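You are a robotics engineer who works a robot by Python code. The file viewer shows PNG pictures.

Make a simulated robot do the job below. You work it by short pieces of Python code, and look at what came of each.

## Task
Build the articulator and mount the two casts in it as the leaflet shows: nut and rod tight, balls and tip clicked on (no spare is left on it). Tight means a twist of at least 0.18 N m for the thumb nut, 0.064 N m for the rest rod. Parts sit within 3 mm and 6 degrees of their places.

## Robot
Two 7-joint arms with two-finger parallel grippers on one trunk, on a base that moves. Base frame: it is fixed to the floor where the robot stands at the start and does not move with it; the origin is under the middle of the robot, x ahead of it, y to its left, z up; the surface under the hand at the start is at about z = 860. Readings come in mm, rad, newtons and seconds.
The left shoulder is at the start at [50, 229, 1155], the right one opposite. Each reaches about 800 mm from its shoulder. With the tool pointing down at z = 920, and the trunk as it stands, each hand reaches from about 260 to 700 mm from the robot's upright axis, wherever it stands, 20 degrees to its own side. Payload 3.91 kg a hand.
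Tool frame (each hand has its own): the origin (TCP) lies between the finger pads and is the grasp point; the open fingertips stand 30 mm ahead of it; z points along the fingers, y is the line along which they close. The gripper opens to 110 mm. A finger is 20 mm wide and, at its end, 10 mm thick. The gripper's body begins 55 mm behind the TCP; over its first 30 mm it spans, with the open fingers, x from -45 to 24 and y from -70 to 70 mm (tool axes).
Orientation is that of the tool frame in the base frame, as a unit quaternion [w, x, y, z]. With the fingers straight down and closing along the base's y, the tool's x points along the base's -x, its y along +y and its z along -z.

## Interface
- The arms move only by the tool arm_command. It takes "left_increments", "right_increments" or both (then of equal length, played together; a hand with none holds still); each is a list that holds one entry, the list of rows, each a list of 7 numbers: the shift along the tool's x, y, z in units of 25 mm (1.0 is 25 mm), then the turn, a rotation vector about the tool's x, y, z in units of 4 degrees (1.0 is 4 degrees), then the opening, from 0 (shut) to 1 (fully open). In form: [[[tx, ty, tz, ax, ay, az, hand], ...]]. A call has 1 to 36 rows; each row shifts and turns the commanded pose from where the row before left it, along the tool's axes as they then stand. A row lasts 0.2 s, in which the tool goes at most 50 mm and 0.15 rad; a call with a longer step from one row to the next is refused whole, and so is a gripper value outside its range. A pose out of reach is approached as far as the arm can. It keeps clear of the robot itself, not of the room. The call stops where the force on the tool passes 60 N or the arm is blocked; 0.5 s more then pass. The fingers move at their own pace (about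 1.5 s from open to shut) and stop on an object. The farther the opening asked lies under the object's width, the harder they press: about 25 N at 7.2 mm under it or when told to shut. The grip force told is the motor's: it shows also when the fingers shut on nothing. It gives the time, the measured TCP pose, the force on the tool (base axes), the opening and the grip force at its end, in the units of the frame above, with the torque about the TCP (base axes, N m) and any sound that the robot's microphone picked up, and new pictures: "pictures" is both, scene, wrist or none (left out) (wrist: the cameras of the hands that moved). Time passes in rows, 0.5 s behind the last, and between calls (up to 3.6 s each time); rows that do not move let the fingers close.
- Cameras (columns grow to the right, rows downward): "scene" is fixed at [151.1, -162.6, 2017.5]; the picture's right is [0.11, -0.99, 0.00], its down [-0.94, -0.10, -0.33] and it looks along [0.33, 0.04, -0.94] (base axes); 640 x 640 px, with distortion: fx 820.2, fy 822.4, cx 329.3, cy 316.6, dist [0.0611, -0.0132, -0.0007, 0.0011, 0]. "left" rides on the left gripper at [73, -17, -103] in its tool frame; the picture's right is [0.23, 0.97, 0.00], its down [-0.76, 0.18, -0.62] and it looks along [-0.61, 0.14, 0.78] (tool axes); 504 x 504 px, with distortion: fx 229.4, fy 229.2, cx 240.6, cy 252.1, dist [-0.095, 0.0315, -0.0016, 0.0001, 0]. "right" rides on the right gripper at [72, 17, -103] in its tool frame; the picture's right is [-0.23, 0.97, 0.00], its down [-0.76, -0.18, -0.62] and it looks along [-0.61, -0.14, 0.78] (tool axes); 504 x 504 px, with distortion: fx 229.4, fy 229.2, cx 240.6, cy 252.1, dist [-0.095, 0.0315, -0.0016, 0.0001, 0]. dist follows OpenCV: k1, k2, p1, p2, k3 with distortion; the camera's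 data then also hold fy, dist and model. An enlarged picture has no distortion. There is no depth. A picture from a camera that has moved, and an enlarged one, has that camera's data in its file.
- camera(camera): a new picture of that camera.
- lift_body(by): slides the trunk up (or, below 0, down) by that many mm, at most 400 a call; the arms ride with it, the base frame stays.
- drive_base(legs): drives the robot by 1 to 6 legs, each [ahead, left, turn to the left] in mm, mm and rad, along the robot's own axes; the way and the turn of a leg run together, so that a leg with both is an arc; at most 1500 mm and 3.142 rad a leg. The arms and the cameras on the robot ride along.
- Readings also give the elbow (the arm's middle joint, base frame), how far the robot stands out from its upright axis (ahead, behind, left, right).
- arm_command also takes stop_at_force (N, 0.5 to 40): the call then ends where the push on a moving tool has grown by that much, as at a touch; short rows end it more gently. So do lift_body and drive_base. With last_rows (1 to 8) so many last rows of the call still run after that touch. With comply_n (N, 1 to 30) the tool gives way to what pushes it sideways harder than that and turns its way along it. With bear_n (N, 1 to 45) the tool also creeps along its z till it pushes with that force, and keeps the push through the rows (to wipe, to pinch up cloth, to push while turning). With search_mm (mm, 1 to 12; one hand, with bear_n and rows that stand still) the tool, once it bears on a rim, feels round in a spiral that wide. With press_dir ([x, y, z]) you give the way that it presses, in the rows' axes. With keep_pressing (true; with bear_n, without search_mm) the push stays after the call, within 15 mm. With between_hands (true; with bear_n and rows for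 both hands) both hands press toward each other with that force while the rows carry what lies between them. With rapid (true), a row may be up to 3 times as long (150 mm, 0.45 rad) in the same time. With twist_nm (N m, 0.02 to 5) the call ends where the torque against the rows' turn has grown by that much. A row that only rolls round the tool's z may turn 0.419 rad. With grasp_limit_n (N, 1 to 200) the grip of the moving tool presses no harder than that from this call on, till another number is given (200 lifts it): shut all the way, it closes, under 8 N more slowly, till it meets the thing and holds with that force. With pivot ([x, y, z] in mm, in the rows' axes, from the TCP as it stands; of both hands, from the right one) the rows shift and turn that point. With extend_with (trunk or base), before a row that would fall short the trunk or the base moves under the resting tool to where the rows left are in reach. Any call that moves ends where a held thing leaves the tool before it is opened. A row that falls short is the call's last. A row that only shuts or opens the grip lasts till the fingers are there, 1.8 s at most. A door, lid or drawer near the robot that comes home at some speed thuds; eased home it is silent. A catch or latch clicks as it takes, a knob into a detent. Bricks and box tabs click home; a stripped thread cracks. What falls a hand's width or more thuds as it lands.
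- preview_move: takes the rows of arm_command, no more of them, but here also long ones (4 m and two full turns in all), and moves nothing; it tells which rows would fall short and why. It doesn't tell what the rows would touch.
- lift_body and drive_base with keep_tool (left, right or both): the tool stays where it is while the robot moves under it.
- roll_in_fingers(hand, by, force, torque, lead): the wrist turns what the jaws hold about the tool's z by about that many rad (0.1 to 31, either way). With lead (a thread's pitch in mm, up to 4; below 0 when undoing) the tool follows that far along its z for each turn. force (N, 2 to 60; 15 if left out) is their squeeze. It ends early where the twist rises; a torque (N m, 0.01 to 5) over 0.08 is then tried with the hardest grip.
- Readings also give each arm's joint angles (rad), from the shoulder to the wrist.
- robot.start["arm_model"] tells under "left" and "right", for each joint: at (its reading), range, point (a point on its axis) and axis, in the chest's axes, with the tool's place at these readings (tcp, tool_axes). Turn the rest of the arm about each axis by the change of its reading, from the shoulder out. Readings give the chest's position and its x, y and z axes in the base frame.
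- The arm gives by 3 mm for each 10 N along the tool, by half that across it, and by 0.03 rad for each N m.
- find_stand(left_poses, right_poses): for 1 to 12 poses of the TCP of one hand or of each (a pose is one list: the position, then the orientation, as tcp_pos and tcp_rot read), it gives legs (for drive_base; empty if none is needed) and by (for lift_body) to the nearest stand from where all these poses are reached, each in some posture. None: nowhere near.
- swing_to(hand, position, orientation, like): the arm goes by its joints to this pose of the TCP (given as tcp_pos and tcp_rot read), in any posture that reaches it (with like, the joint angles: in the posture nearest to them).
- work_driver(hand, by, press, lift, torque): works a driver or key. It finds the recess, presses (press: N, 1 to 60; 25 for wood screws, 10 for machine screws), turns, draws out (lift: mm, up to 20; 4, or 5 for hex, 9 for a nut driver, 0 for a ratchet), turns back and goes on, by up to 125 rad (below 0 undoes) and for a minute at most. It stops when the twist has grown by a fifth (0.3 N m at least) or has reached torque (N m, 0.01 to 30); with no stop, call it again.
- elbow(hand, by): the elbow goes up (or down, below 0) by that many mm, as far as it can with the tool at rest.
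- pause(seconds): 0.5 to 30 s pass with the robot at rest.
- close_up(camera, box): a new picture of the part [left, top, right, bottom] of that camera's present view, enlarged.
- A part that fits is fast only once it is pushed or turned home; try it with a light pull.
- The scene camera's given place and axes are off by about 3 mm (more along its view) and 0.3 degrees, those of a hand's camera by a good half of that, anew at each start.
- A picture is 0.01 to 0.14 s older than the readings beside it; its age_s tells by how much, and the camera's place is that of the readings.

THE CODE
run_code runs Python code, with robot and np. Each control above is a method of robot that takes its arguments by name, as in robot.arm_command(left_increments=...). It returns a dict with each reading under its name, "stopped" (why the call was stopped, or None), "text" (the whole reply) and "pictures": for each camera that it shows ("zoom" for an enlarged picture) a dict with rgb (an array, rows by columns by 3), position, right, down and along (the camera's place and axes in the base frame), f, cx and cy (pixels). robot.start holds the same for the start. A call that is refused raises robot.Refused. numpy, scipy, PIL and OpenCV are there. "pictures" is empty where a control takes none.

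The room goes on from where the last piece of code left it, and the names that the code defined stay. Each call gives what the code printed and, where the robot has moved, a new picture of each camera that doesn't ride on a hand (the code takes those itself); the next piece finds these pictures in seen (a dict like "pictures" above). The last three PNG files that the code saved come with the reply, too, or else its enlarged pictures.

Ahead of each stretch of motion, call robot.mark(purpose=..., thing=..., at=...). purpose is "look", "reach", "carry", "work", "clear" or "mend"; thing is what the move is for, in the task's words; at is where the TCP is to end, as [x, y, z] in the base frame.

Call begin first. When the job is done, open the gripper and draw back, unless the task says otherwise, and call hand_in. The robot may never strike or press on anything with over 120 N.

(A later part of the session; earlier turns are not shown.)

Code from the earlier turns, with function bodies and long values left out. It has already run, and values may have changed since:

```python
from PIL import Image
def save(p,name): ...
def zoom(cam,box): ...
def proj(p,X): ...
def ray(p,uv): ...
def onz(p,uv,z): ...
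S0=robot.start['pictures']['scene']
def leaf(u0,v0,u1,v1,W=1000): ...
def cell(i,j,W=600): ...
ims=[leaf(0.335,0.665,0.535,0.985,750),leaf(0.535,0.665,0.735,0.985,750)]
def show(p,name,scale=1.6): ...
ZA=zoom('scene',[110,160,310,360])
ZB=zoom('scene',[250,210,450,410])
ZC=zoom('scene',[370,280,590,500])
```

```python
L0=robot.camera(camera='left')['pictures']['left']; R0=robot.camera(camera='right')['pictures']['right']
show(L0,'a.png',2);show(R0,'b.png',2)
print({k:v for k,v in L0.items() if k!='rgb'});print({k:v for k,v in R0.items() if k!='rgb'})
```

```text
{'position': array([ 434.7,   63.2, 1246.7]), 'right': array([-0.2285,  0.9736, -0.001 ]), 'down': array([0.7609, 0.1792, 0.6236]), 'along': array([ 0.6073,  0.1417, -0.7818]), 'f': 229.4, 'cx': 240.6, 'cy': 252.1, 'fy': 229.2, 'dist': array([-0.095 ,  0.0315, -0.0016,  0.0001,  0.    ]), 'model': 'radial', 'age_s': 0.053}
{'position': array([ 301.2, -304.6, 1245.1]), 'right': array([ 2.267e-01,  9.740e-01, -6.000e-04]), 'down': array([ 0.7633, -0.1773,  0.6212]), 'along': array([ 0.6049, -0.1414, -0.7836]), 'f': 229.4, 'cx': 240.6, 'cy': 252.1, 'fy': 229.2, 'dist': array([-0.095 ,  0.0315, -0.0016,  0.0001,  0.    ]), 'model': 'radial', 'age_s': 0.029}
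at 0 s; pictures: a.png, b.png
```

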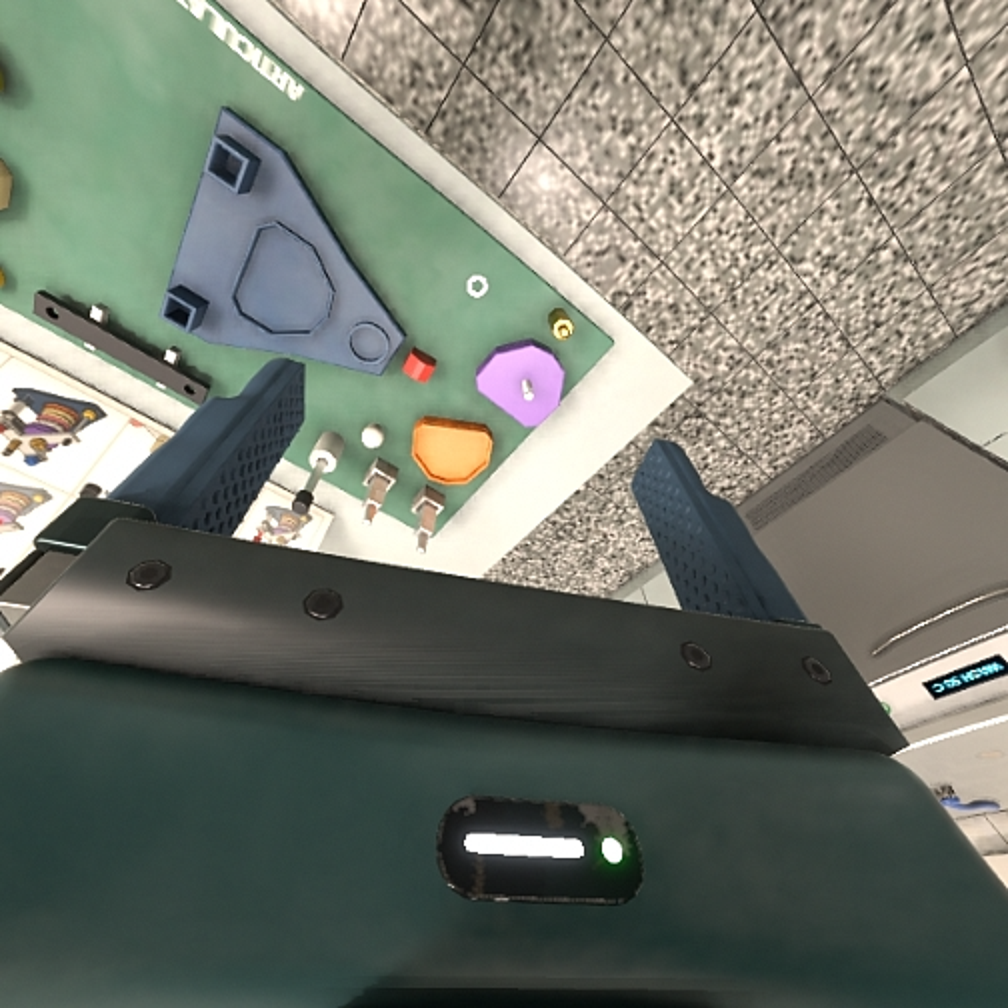

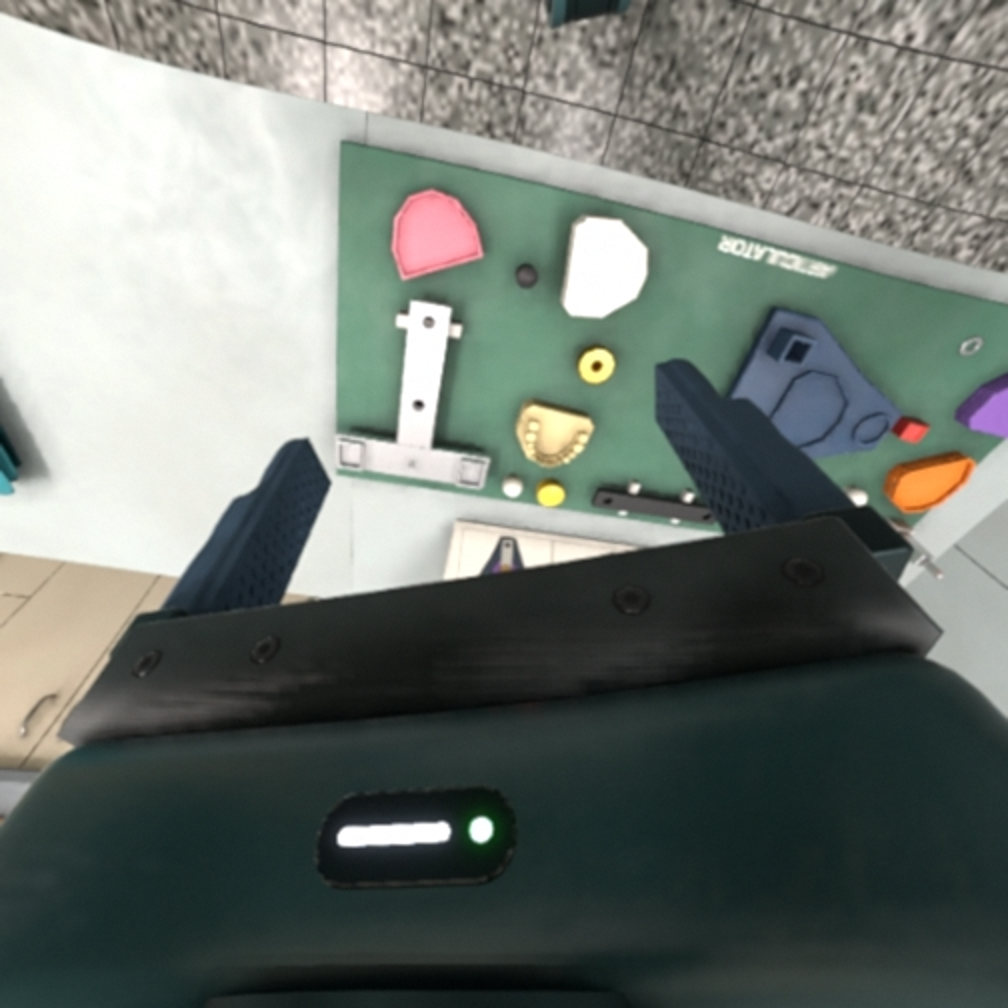

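```python
import time
r=robot.camera(camera='left'); print(r['text']); print(r.keys())
pts={'post1':(220,196),'post2':(251,212),'pin':(281,230),'ball1':(254,242),'orange':(210,232),'purple':(171,282),'red':(227,284),'rod':(154,316),'washer':(199,326),'blue':(331,245),'bar':(390,275),'yellow':(458,305),'ball2':(482,320),'lower':(447,350),'nut':(415,384),'upper':(406,435),'tip':(442,441),'pink':(483,476),'sockA':(346,300),'sockB':(310,362),'ring':(254,291),'recess':(296,316),'matc1':(219,167),'matc2':(121,308),'matc3':(515,529),'leafL':(287,179),'leafR':(528,298)}
for k,v in pts.items(): print(k,onz(S0,v,862).round(0))
print([m for m in dir(robot) if not m.startswith('_')])
```

```text
taken
dict_keys(['stopped', 'text', 'taken', 'pictures'])
post1 [736.  72. 862.]
post2 [714.  20. 862.]
pin [688. -30. 862.]
ball1 [664.   8. 862.]
orange [673.  78. 862.]
purple [585. 124. 862.]
red [590.  40. 862.]
rod [528. 140. 862.]
washer [520.  71. 862.]
blue [ 671. -110.  862.]
bar [ 631. -204.  862.]
yellow [ 594. -309.  862.]
ball2 [ 574. -346.  862.]
lower [ 522. -297.  862.]
nut [ 465. -254.  862.]
upper [ 390. -247.  862.]
tip [ 387. -298.  862.]
pink [ 344. -357.  862.]
sockA [ 584. -142.  862.]
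sockB [482. -99. 862.]
ring [584.  -2. 862.]
recess [551. -70. 862.]
matc1 [786.  81. 862.]
matc2 [536. 191. 862.]
matc3 [ 278. -403.  862.]
leafL [777. -29. 862.]
leafR [ 616. -413.  862.]
['Refused', 'start']
at 0 s; pictures: none, as the robot has not moved
```

```python
for i in range(2):
    for h in ['left','right']:
        q=robot.camera(camera=h)['pictures'][h]; print(h,q['position'],q['along'],q['right'])
z=zoom('left',[70,40,220,200]); print({k:v for k,v in z.items() if k!='rgb'},z['rgb'].shape); ZL1=z
show(z,'a.png',2)
z=zoom('right',[160,85,310,260]); ZR1=z; show(z,'b.png',2)
z=zoom('scene',[100,340,500,640]); ZF=z; show(z,'c.png',1.5)
```

```text
left [ 434.7   63.2 1246.7] [ 0.6073  0.1417 -0.7818] [-0.2285  0.9736 -0.001 ]
right [ 301.2 -304.6 1245.1] [ 0.6049 -0.1414 -0.7836] [ 2.267e-01  9.740e-01 -6.000e-04]
left [ 434.7   63.2 1246.7] [ 0.6073  0.1417 -0.7818] [-0.2285  0.9736 -0.001 ]
right [ 301.2 -304.6 1245.1] [ 0.6049 -0.1414 -0.7836] [ 2.267e-01  9.740e-01 -6.000e-04]
{'position': array([ 434.7,   63.2, 1246.7]), 'right': array([-0.2285,  0.9736, -0.001 ]), 'down': array([0.7609, 0.1792, 0.6236]), 'along': array([ 0.6073,  0.1417, -0.7818]), 'f': 661.7, 'cx': 545.8, 'cy': 654.9, 'age_s': 0.053} (504, 504, 3)
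at 0 s; pictures: a.png, b.png, c.png
```

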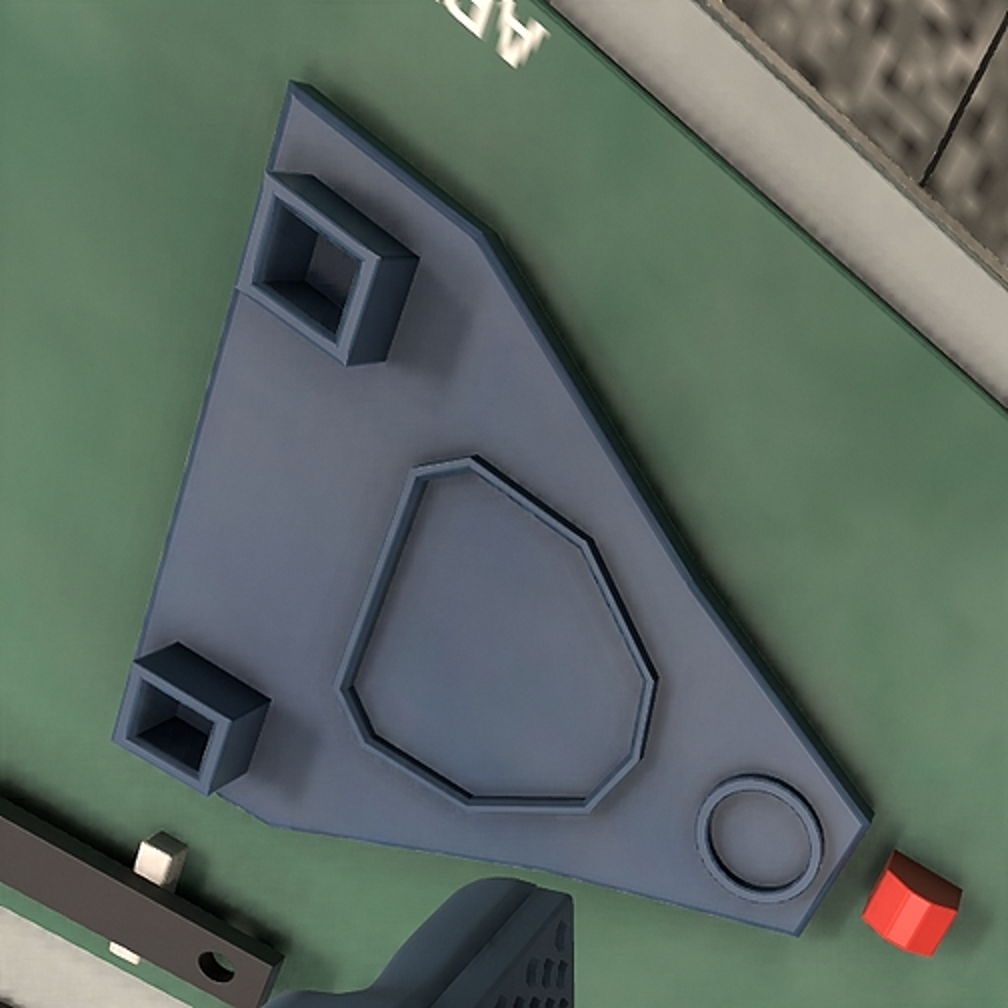

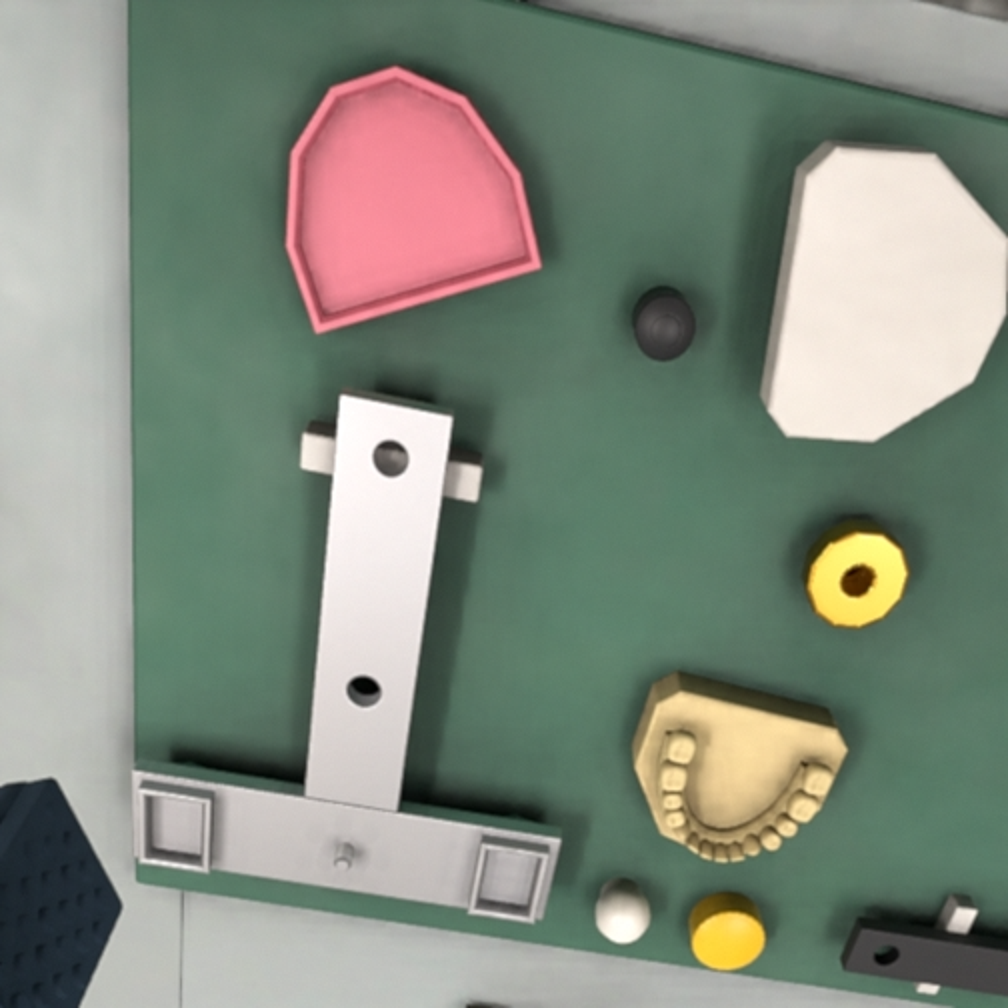

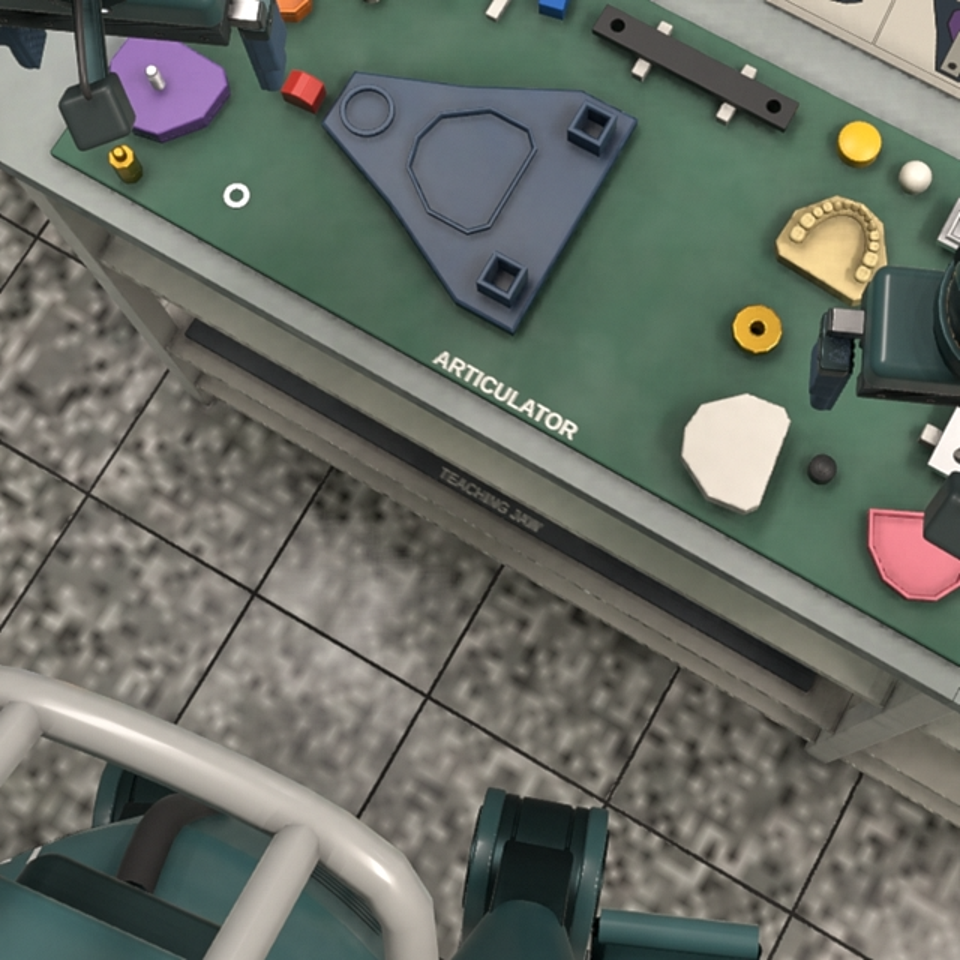

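```python
TH=np.radians(-23.5); EN=np.array([np.cos(TH),np.sin(TH),0]); ET=np.array([-np.sin(TH),np.cos(TH),0])
def nt(X): X=np.asarray(X,float); return np.stack([X[...,:2]@EN[:2],X[...,:2]@ET[:2]],-1)
def fromnt(n,t,z=0): return n*EN+t*ET+np.array([0,0,z])
CUR={}
def cam(c):
    CUR[c]=robot.camera(camera=c)['pictures'][c]; return CUR[c]
def zoomat(c,X,half,full=None):
    "zoom of camera c centred on 3D point X, half = half width in mm"
    P=full or CUR[c]; X=np.array(X,float); uv=proj(P,X)[0]; d=(X-P['position'])@P['along']
    W=P['rgb'].shape[0]
    h=min(max(half*P['f']/d,W/12/1.0*0.5),W/2)
    u=np.clip(uv[0],h,W-h); v=np.clip(uv[1],h,W-h)
    z=zoom(c,[u-h,v-h,u+h,v+h]); z['cam']=c; return z
def tile(ps,name,size=640,cols=None):
    ims=[np.array(Image.fromarray(p['rgb'] if isinstance(p,dict) else p).resize((size,size),Image.BICUBIC)) for p in ps]
    cols=cols or len(ims)
    while len(ims)%cols: ims.append(np.zeros_like(ims[0]))
    Image.fromarray(np.vstack([np.hstack(ims[i:i+cols]) for i in range(0,len(ims),cols)])).save(name)
CUR.update(scene=S0,left=L0,right=R0)
a=[zoomat('scene',[478,-100,885],45),zoomat('left',[478,-100,885],35)]
tile(a,'a.png',800); print([ (p['f'],p['cx'],p['cy']) for p in a])
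b=[zoomat('scene',[725,45,895],65),zoomat('left',[725,45,895],65)]
tile(b,'b.png',800)
c=[zoomat('left',[555,110,875],65),zoomat('left',[670,20,885],70)]
tile(c,'c.png',800)
```

```text
[(8384.6, 517.1, -124.6), (1812.2, 1318.5, 1656.2)]
at 0 s; pictures: a.png, b.png, c.png
```

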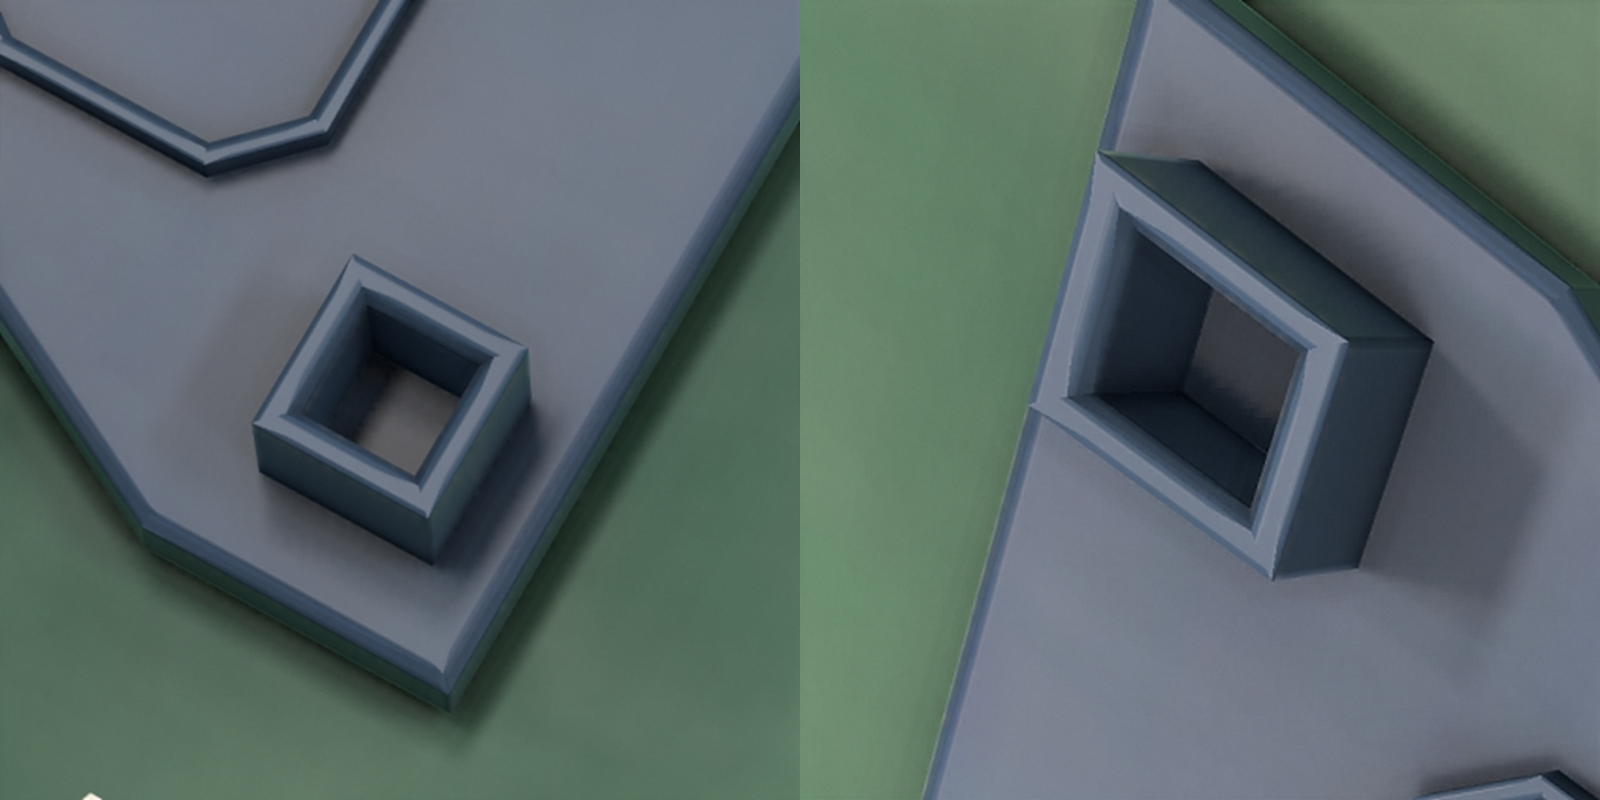

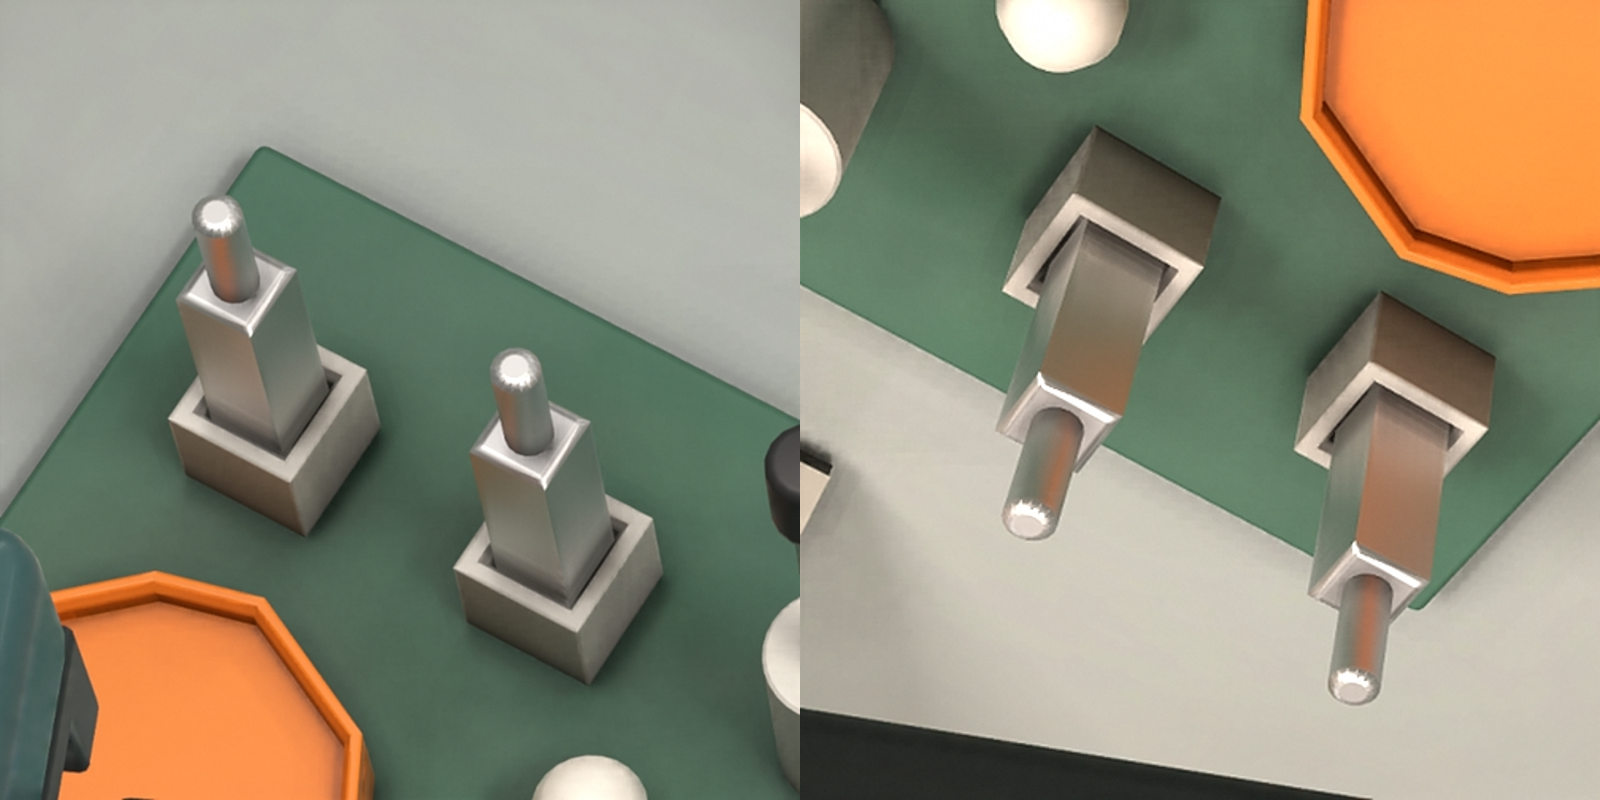

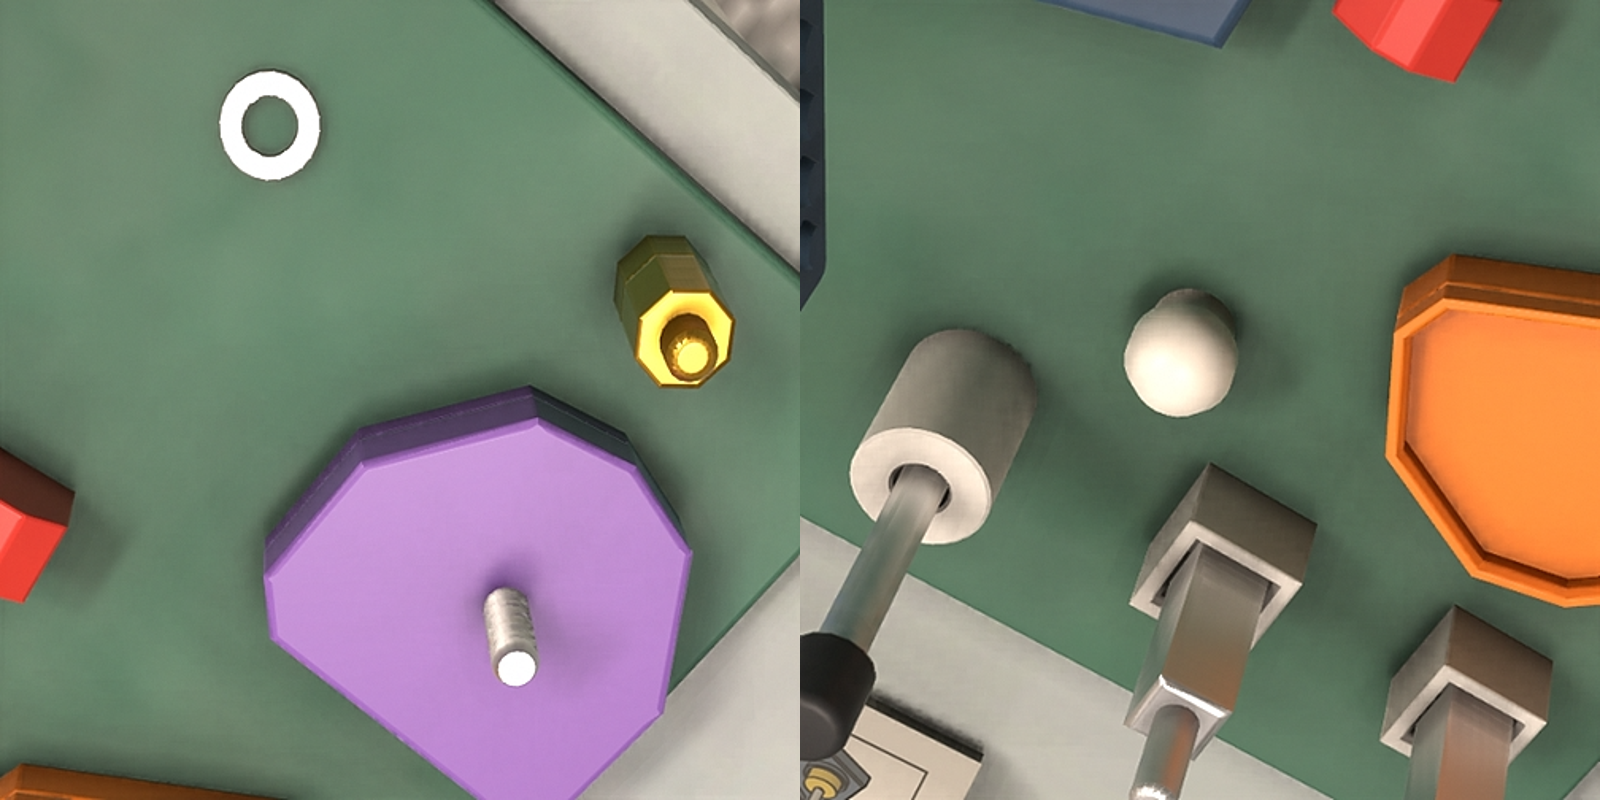

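```python
from scipy.optimize import least_squares
from scipy.spatial.transform import Rotation as Rot
from PIL import ImageDraw
for z,cn in [(ZA,'scene'),(ZB,'scene'),(ZC,'scene'),(ZF,'scene'),(ZL1,'left'),(ZR1,'right'),(S0,'scene'),(L0,'left'),(R0,'right')]: z['cam']=cn
CORR={k:np.zeros(6) for k in ['scene','left','right']}
def corr(p,C=None,extra=None):
    d=(C or CORR)[p['cam']]
    if extra is not None: d=d+extra
    R=np.stack([p['right'],p['down'],p['along']],1)
    U,_,Vt=np.linalg.svd(R); R=U@Vt
    q=dict(p); q['position']=p['position']+R@d[:3]
    R2=R@Rot.from_rotvec(d[3:]/1000).as_matrix()
    q['right'],q['down'],q['along']=R2.T
    return q
OBS=[]
def px(p,xy,size,off=(0,0)):
    s=p['rgb'].shape[0]/size
    return np.array([(xy[0]-off[0]+0.5)*s-0.5,(xy[1]-off[1]+0.5)*s-0.5])
def ob(p,size,off=(0,0),sig=1.5,**kw):
    for k,v in kw.items(): OBS.append((k,p,px(p,v,size,off),sig*p['rgb'].shape[0]/size))
ob(a[0],800,sB_mp=(253,425),sB_pp=(353,256),sB_pm=(528,349),sB_mm=(430,517),sBb_mp=(259,472),sBb_mm=(434,564))
ob(a[1],800,(800,0),sB_mp=(1346,341),sB_pp=(1274,580),sB_pm=(1029,404),sB_mm=(1098,152),sBb_mp=(1433,342),sBb_mm=(1199,161))
ob(b[0],800,p1=(217,213),p2=(516,369),h1_mp=(168,417),h1_mm=(293,483),h1_pm=(367,371),h1b_mm=(307,535),h1b_mp=(183,471),h2_mp=(453,567),h2_mm=(579,633),h2_pm=(653,518),h2b_mm=(590,685),h2b_mp=(467,622),
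   q1_mp=(177,299),q1_mm=(248,336),q1_pm=(296,270),q2_mp=(470,451),q2_mm=(544,490),q2_pm=(592,422))
ob(b[1],800,(800,0),p2=(1027,522),p1=(1352,692),h1_mm=(1369,361),h1_mp=(1489,428),h1_pm=(1295,450),h1b_mm=(1381,291),h1b_mp=(1496,355),h2_mm=(1078,193),h2_mp=(1204,266),h2_pm=(1003,290),h2b_mm=(1096,126),h2b_mp=(1221,199),
   q1_mm=(1355,541),q1_mp=(1428,583),q1_pm=(1308,594),q2_mm=(1041,372),q2_mp=(1121,418),q2_pm=(996,430))
ob(ZA,1280,washer=(567,1062),stud=(341,729),rodtop=(254,944),ball1=(921,499),ring=(916,833))
ob(c[0],800,washer=(270,125),stud=(516,668),rodtop=(692,357)); ob(c[1],800,(800,0),ball1=(1181,360))
ob(ZR1,1008,nut=(858,579),yel=(727,937),ball2=(622,915),barR=(886,954),pinkc=(541,267),upc1=(762,396),Tc=(561,836))
ob(ZC,1280,nut=(268,590),yel=(516,139),ball2=(651,224),barR=(307,51),pinkc=(540,1030),upc1=(348,817),Tc=(705,374))
ob(ZB,1280,barL=(687,290),barR=(1103,506),nut=(1059,1096),sA_mp=(554,568),sA_pp=(603,488),sA_pm=(687,531),sA_mm=(638,612),r1=(127,666),r2=(289,843),r3=(470,620))
ob(ZL1,1008,barL=(216,966),ring=(760,839),sA_mp=(232,720),sA_pp=(207,794),sA_pm=(112,738),sA_mm=(135,660),r1=(655,679),r2=(473,459),r3=(339,687))
def tri(lst):
    A=np.zeros((3,3)); B=np.zeros(3)
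    for p,uv in lst:
        q=corr(p); d=ray(q,uv)[0]; M=np.eye(3)-np.outer(d,d); A+=M; B+=M@q['position']
    return np.linalg.solve(A,B)
PT={}
LEVEL=[['sB_mp','sB_pp','sB_pm','sB_mm','sA_mp','sA_pp','sA_pm','sA_mm'],['ball1','ball2'],['barL','barR'],['p1','p2']]
EXTRA=[]
def ba(verbose=True):
    names=sorted({o[0] for o in OBS if sum(1 for q in OBS if q[0]==o[0])>1})
    rests=sorted({o[1].get('rest',o[1]['cam']+'0') for o in OBS if o[1]['cam']!='scene'})
    X0=np.array([tri([(o[1],o[2]) for o in OBS if o[0]==n]) for n in names])
    cams=['scene','left','right']; nr=len(rests)
    sg={'scene':np.array([3,3,6,5,5,5]),'left':np.array([1.8,1.8,2.5,3,3,3]),'right':np.array([1.8,1.8,2.5,3,3,3])}
    groups={}
    for o in OBS:
        if o[0] in names: groups.setdefault(id(o[1]),[]).append(o)
    def f(x,rep=False):
        C={k:x[6*i:6*i+6] for i,k in enumerate(cams)}; E=x[18:18+6*nr].reshape(-1,6); X=x[18+6*nr:].reshape(-1,3); D=dict(zip(names,X))
        res=[]
        for g in groups.values():
            p=g[0][1]; e=None if p['cam']=='scene' else E[rests.index(p.get('rest',p['cam']+'0'))]
            uv=proj(corr(p,C,e),[D[o[0]] for o in g]); rr=(uv-np.array([o[2] for o in g]))/np.array([o[3] for o in g])[:,None]
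            res.append(rr.ravel())
            if rep:
                for o,r_ in zip(g,rr):
                    if np.linalg.norm(r_)>2.5: print('  outlier',o[0],p['cam'],p.get('rest'),r_.round(1))
        for k in cams: res.append(C[k]/sg[k])
        res.append((E/np.array([.4,.4,.4,1,1,1])).ravel())
        for L in LEVEL:
            zz=np.array([D[n][2] for n in L if n in D])
            if len(zz)>1: res.append((zz-zz.mean())/0.3)
        for fn in EXTRA: res.append(np.ravel(fn(D,C)))
        return np.concatenate(res)
    x0=np.concatenate([CORR[k] for k in cams]+[np.zeros(6*nr),X0.ravel()])
    s=least_squares(f,x0,loss='soft_l1',f_scale=2)
    f(s.x,True)
    for i,k in enumerate(cams): CORR[k]=s.x[6*i:6*i+6]
    PT.update(zip(names,s.x[18+6*nr:].reshape(-1,3)))
    cov=np.linalg.inv(s.jac.T@s.jac); sd=np.sqrt(np.diag(cov))
    for i,k in enumerate(cams): print(k,CORR[k].round(2),'sd',sd[6*i:6*i+6].round(1))
    print('rms',np.sqrt(np.mean(s.fun**2)).round(2)); 
    global RESTE; RESTE=dict(zip(rests,s.x[18:18+6*nr].reshape(-1,6)))
    if verbose:
        for j,n in enumerate(names): print(n,PT[n].round(1),nt(PT[n]).round(1),sd[18+6*nr+3*j:][:3].round(1))
np.set_printoptions(suppress=True,linewidth=160)
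ba()
```

```text
outlier upc1 right None [-0.1  4. ]
  outlier upc1 scene None [-0.7  2.9]
scene [-1.49  0.04 -4.56 -0.06 -5.45  6.54] sd [2.6 2.4 4.7 2.2 2.4 2.7]
left [-0.43 -1.57 -0.05  0.18 -1.24  0.1 ] sd [1.6 1.6 2.  2.4 2.4 2.5]
right [ 0.44  1.29  0.58 -0.24  1.73 -0.56] sd [1.6 1.6 1.9 2.8 3.  2.8]
rms 0.55
Tc [ 524.4 -347.5  892.5] [ 619.5 -109.6] [2.5 2.1 4. ]
ball1 [659.1  13.7 886.8] [599.  275.4] [2.7 1.8 3.3]
ball2 [ 564.5 -333.8  886.8] [650.8 -81. ] [2.4 2.1 3.3]
barL [ 644.5 -144.8  891. ] [648.8 124.3] [2.6 1.7 3.2]
barR [ 600.4 -244.9  891. ] [648.2  14.8] [2.4 1.8 3.2]
h1_mm [710.9  68.8 892.2] [624.5 346.6] [3.1 2.  3.4]
h1_mp [720.8  90.8 891.8] [624.9 370.7] [3.1 2.1 3.4]
h1_pm [732.   59.6 892.8] [647.5 346.5] [3.2 2.  3.4]
h1b_mm [711.5  69.1 872.1] [625.  347.1] [3.1 2.1 3.6]
h1b_mp [721.1  91.  871.7] [625.1 371. ] [3.3 2.2 3.8]
h2_mm [689.8  19.3 890.2] [624.9 292.7] [2.9 1.9 3.3]
h2_mp [698.1  40.5 892.4] [624.  315.5] [3.  1.9 3.3]
h2_pm [710.2   9.5 892.3] [647.5 291.9] [3.  1.9 3.3]
h2b_mm [688.9  18.9 872.5] [624.2 292. ] [2.9 1.9 3.5]
h2b_mp [697.7  40.4 873.6] [623.7 315.3] [3.  1.9 3.5]
nut [ 460.1 -244.5  887.9] [519.5 -40.8] [2.  1.7 3.8]
p1 [726.   74.9 953. ] [635.9 358.1] [3.  2.  2.9]
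p2 [703.4  24.8 952.9] [635.2 303.2] [2.8 1.8 2.9]
pinkc [ 362.5 -317.3  874.5] [ 459.  -146.4] [2.3 2.  9.5]
q1_mm [717.   71.7 929.8] [628.9 351.6] [3.  2.  3.1]
q1_mp [722.   83.8 930.7] [628.7 364.8] [3.1 2.1 3.1]
q1_pm [729.4  65.9 929.9] [642.6 351.3] [3.1 2.  3.1]
q2_mm [694.9  21.6 929.4] [628.7 296.9] [2.9 1.8 3. ]
q2_mp [700.1  34.  930.4] [628.5 310.3] [2.9 1.9 3.1]
q2_pm [707.8  15.8 929.1] [642.8 296.7] [2.9 1.8 3. ]
r1 [539.2 -25.6 889.9] [504.7 191.5] [2.2 1.7 3.4]
r2 [501.2 -67.3 889.3] [486.5 138.1] [2.  1.6 3.3]
r3 [ 558.7 -102.5  889.7] [553.2 128.8] [2.2 1.6 3.3]
ring [573.2   3.1 891. ] [524.4 231.4] [2.4 1.7 3.5]
rodtop [523.  143.7 916.4] [422.4 340.3] [3.  3.  8.5]
sA_mm [ 557.9 -141.   906.5] [567.9  93.1] [2.2 1.6 3.1]
sA_mp [ 566.8 -121.   906.4] [568. 115.] [2.2 1.6 3.1]
sA_pm [ 578.3 -150.3  906.5] [590.2  92.8] [2.3 1.6 3.1]
sA_pp [ 587.1 -130.2  906.4] [590.3 114.7] [2.3 1.6 3.1]
sB_mm [457.8 -97.7 906.4] [458.7  93. ] [1.9 1.5 3.1]
sB_mp [466.5 -77.2 906.5] [458.6 115.2] [1.9 1.5 3.1]
sB_pm [ 478.1 -106.5  906.5] [480.9  93. ] [1.9 1.5 3.1]
sB_pp [487.  -85.9 906.4] [480.9 115.5] [1.9 1.5 3.1]
sBb_mm [457.7 -97.6 887. ] [458.6  93. ] [1.9 1.6 3.2]
sBb_mp [466.6 -76.9 887.1] [458.5 115.5] [1.9 1.6 3.2]
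stud [577.3 133.3 914. ] [476.3 352.5] [3.7 2.6 7.2]
upc1 [ 404.  -266.7  892.4] [476.9 -83.5] [2.1 1.8 4.9]
washer [515.3  77.8 876.2] [441.6 276.8] [2.2 2.  4.1]
yel [ 584.5 -299.2  884.8] [655.3 -41.3] [2.6 2.  3.7]
at 0 s; pictures: none, as the robot has not moved
```

```python
Sc=corr(S0)
for nme,uv,z in [('wheelR front',(325,576),150),('wheelR front z0',(325,576),60),('wheelL',(150,567),150),('legL foot',(180,408),0),('legR foot',(442,560),0),('edge',(70,296),870),('edge2',(483,542),870),('strip',(175,388),100)]:
    X=onz(Sc,uv,z); print(nme,X.round(0),nt(X).round(0))
AM=robot.start['arm_model']
def fk(h,q,full=False):
    m=AM[h]; R=np.eye(3); t=np.zeros(3); pts=[];axs=[]
    for i in range(7):
        ax=np.array(m['axis'][i],float); ax/=np.linalg.norm(ax); p=np.array(m['point'][i])
        pts.append(R@p+t); axs.append(R@ax)
        Ri=Rot.from_rotvec(ax*(q[i]-m['at'][i])).as_matrix()
        t=t+R@(p-Ri@p); R=R@Ri
    P=R@np.array(m['tcp'])+t; Rt=R@np.array(m['tool_axes']).T
    return (P,Rt,np.array(pts),np.array(axs)) if full else (P,Rt)
def Rdown(yaw):
    "tool down; yaw (deg, base frame) = direction in which the camera looks horizontally (-x of tool)"
    y=np.radians(yaw); c,s=np.cos(y),np.sin(y)
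    return np.array([[-c,-s,0],[-s,c,0],[0,0,-1]]).T
def ik(h,P,R,q0,chest,head):
    Rc=Rot.from_euler('z',head).as_matrix(); Pl=Rc.T@(np.array(P)-chest); Rl=Rc.T@R
    rg=np.array(AM[h]['range']); q0=np.array(q0,float)
    def f(q):
        p,r=fk(h,q); return np.r_[(p-Pl),Rot.from_matrix(r@Rl.T).as_rotvec()*300,(q-q0)*0.5]
    s=least_squares(f,np.clip(q0,rg[:,0]+1e-3,rg[:,1]-1e-3),bounds=(rg[:,0],rg[:,1]))
    return s.x,np.linalg.norm(s.fun[:6])
chest=fromnt(70,110,1155)
for h,lst in [('left',[(636,358,940),(470,104,960),(579,104,960),(524,165,915),(422,340,920),(650,170,915),(524,231,1080)]),('right',[(655,-41,910),(450,-185,910),(648,70,915),(524,231,920),(524,104,1000),(524,160,1040)])]:
    for n,t,z in lst:
        q,e=ik(h,fromnt(n,t,z),Rdown(-23.5),AM[h]['at'],chest,TH); print(h,(n,t,z),q.round(2),round(e,1))
for h in ['left','right']:
    q=np.array(AM[h]['at']); q[6]+=0.2; P,R=fk(h,q); print(h,np.degrees(np.arctan2(-R[1,0],-R[0,0])))
```

```text
wheelR front [ 210. -132.  150.] [245. -37.]
wheelR front z0 [ 213. -130.   60.] [247. -35.]
wheelL [191. 249. 150.] [ 76. 304.]
legL foot [576. 274.  -0.] [419. 481.]
legR foot [ 279. -399.    0.] [ 415. -255.]
edge [545. 278. 870.] [389. 472.]
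edge2 [ 252. -350.  870.] [ 371. -221.]
strip [602. 273. 100.] [444. 490.]
left (636, 358, 940) [ 1.64  0.64 -1.78  1.26 -1.46  1.43 -2.54] 0.0
left (470, 104, 960) [ 1.7   0.25 -1.73  1.75 -1.47  1.42 -1.66] 0.0
left (579, 104, 960) [ 1.67  0.14 -1.74  1.27 -1.43  1.45 -2.03] 0.0
left (524, 165, 915) [ 1.62  0.39 -1.79  1.65 -1.54  1.37 -1.89] 0.0
left (422, 340, 920) [ 1.67  1.07 -1.85  2.23 -1.65  1.39 -1.99] 0.0
left (650, 170, 915) [ 1.57  0.16 -1.78  0.97 -1.45  1.41 -2.34] 0.0
left (524, 231, 1080) [ 1.9   0.58 -1.64  1.7  -1.28  1.65 -2.02] 0.0
right (655, -41, 910) [ 1.47  0.39 -1.57  1.08 -1.64  1.49 -2.44] 0.0
right (450, -185, 910) [ 1.42  1.21 -1.59  2.09 -1.7   1.46 -2.26] 0.0
right (648, 70, 915) [ 1.48  0.12 -1.58  0.93 -1.63  1.5  -2.32] 0.0
right (524, 231, 920) [ 1.48 -0.16 -1.6   1.13 -1.65  1.52 -1.85] 0.0
right (524, 104, 1000) [ 1.6   0.26 -1.5   1.56 -1.54  1.65 -1.84] 0.0
right (524, 160, 1040) [ 1.69  0.08 -1.48  1.38 -1.47  1.69 -1.83] 0.0
left 11.556558679312383
right -11.482073711219106
at 0 s; pictures: none, as the robot has not moved
```

```python
ST={}; REST=[0]
def upd(r,quiet=False):
    for k,v in r.items():
        if k not in('pictures','text'): ST[k]=v
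    REST[0]+=1
    if not quiet: print(r['text'])
    return r
def pose(h):
    q=ST[h+'_tcp_rot']; return np.array(ST[h+'_tcp_pos'],float),Rot.from_quat([q[1],q[2],q[3],q[0]]).as_matrix()
upd(robot.start,True)
def cam(c):
    p=robot.camera(camera=c)['pictures'][c]; p['cam']=c; p['rest']=c+str(REST[0])
    if c!='scene': p['tool']=pose(c)
    CUR[c]=p; return p
def zoomat(c,X,half):
    P=CUR[c]; X=np.array(X,float); uv=proj(corr(P),X)[0]; d=(X-P['position'])@P['along']
    W=P['rgb'].shape[0]
    h=min(max(half*P['f']/d,W/24),W/2)
    u=np.clip(uv[0],h,W-h); v=np.clip(uv[1],h,W-h)
    z=zoom(c,[u-h,v-h,u+h,v+h]); z['cam']=c; z['rest']=P.get('rest',c+'0'); z['tool']=P.get('tool'); return z
def mount(p):
    P,R=p['tool']; return (R.T@(p['position']-P)).round(2),(R.T@p['along']).round(4),(R.T@p['right']).round(4)
L0['tool']=pose('left'); R0['tool']=pose('right'); print(mount(L0),mount(R0))
robot.mark(purpose='reach',thing='posts',at=fromnt(580,189,1142).round().tolist())
r=upd(robot.drive_base(legs=[[96.5,93.1,-0.410]]))
print(nt(ST['robot x, y, heading'][:2]))
for c_ in ['scene','left','right']: cam(c_)
print(mount(CUR['left']),mount(CUR['right']))
tile([CUR['left'],CUR['right']],'a.png',700)
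```

```text
(array([  70.13,  -16.16, -104.7 ]), array([-0.6076,  0.1405,  0.7818]), array([0.2266, 0.9741, 0.001 ])) (array([  72.23,   16.66, -103.1 ]), array([-0.6052, -0.1402,  0.7836]), array([-0.2248,  0.9745,  0.0006]))
time: 1.8
left_tcp_pos: [606.9, -59.6, 1143.3]
left_tcp_rot: [0.0, 0.206, 0.979, -0.001]
left_ft_force: [1.0, -0.6, -0.5]
left_torque: [0.0, 0.01, 0.03]
left_opening: 109.9
left_grasp_force: 0.1
left_joint angles: [1.962, 0.34, -1.6, 1.293, -1.241, 1.765, -2.159]
left_elbow: [538.2, 225.3, 1269.2]
right_tcp_pos: [324.6, -374.0, 1140.9]
right_tcp_rot: [0.0, 0.206, 0.978, 0.0]
right_ft_force: [0.8, 0.5, 0.1]
right_torque: [-0.02, -0.03, 0.02]
right_opening: 110.1
right_grasp_force: 0.1
right_joint angles: [1.854, 1.18, -1.311, 1.934, -1.262, 2.011, -2.302]
right_elbow: [72.7, -468.0, 1198.4]
trunk travel left (down, up): [-375.0, 128.0]
robot x, y, heading: [113.9, 73.7, -0.416]
stands out: [552.0, 295.0, 376.0, 574.0]
chest position: [112.8, 71.9, 1154.7]
chest axes: [[0.9147, -0.4041, 0.0003], [0.4041, 0.9147, 0.0001], [-0.0003, 0.0, 1.0]]
[ 75.06533609 113.00484643]
(array([  70.22,  -17.81, -103.09]), array([-0.6066,  0.143 ,  0.7821]), array([ 0.2282,  0.9736, -0.0011])) (array([  72.12,   16.84, -105.1 ]), array([-0.6084, -0.1409,  0.7811]), array([-0.2271,  0.974 , -0.0013]))
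at 2 s; pictures: scene, a.png
```

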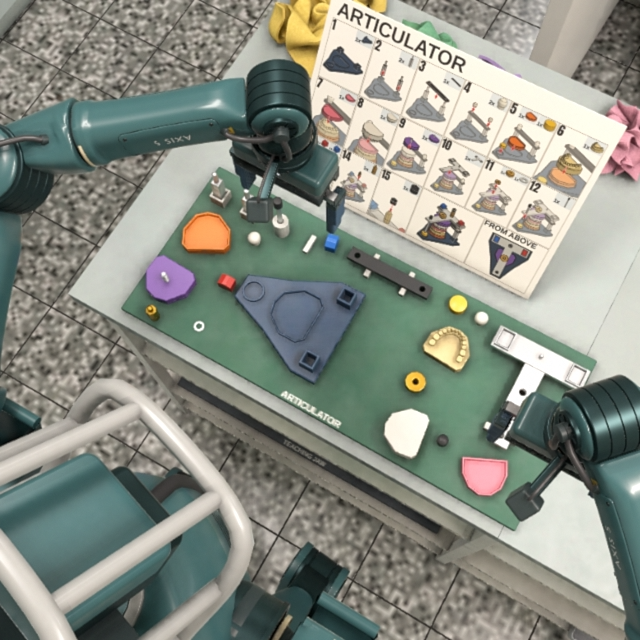

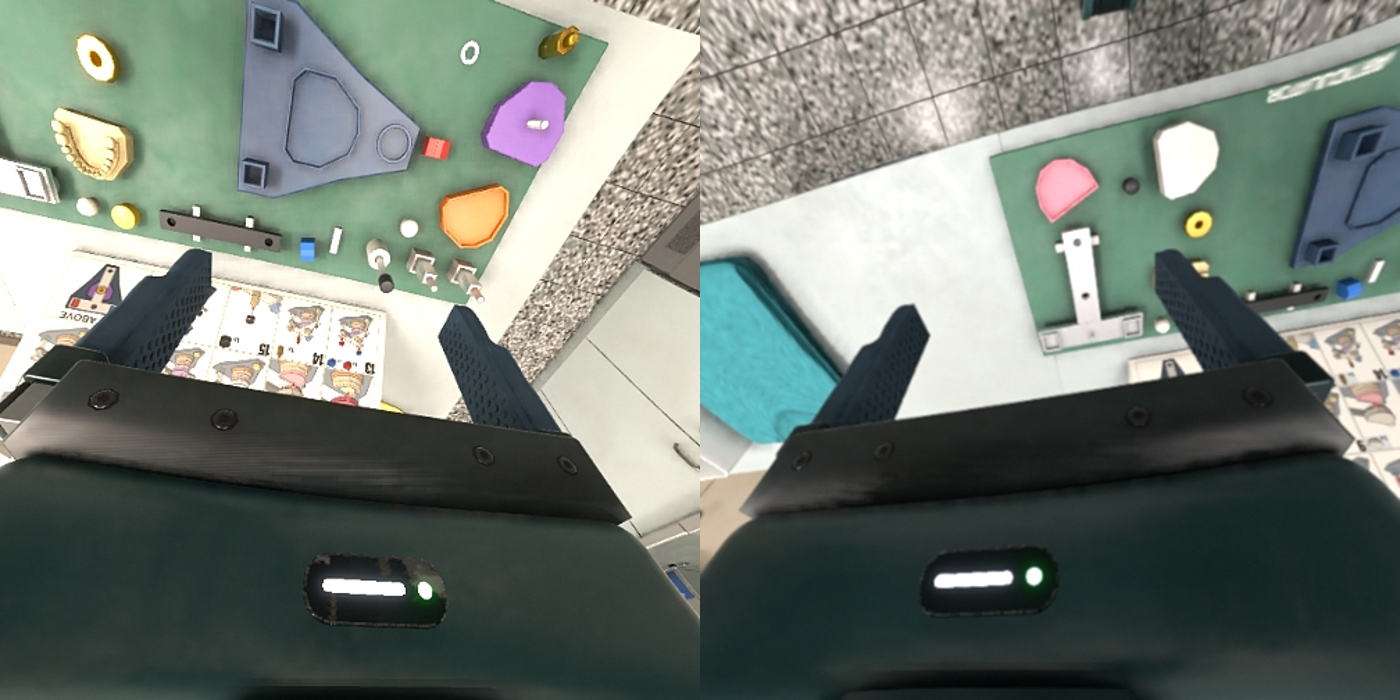

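```python
v1=[zoomat('left',fromnt(480,115,895),55),zoomat('left',fromnt(560,135,895),60)]
tile(v1,'a.png',800)
v2=[zoomat('left',fromnt(620,300,910),85),zoomat('left',fromnt(490,280,885),75)]
tile(v2,'b.png',800)
v3=[zoomat('left',fromnt(648,110,885),100),zoomat('left',fromnt(600,-60,885),85)]
tile(v3,'c.png',800)
```

```text
at 2 s; pictures: a.png, b.png, c.png
```

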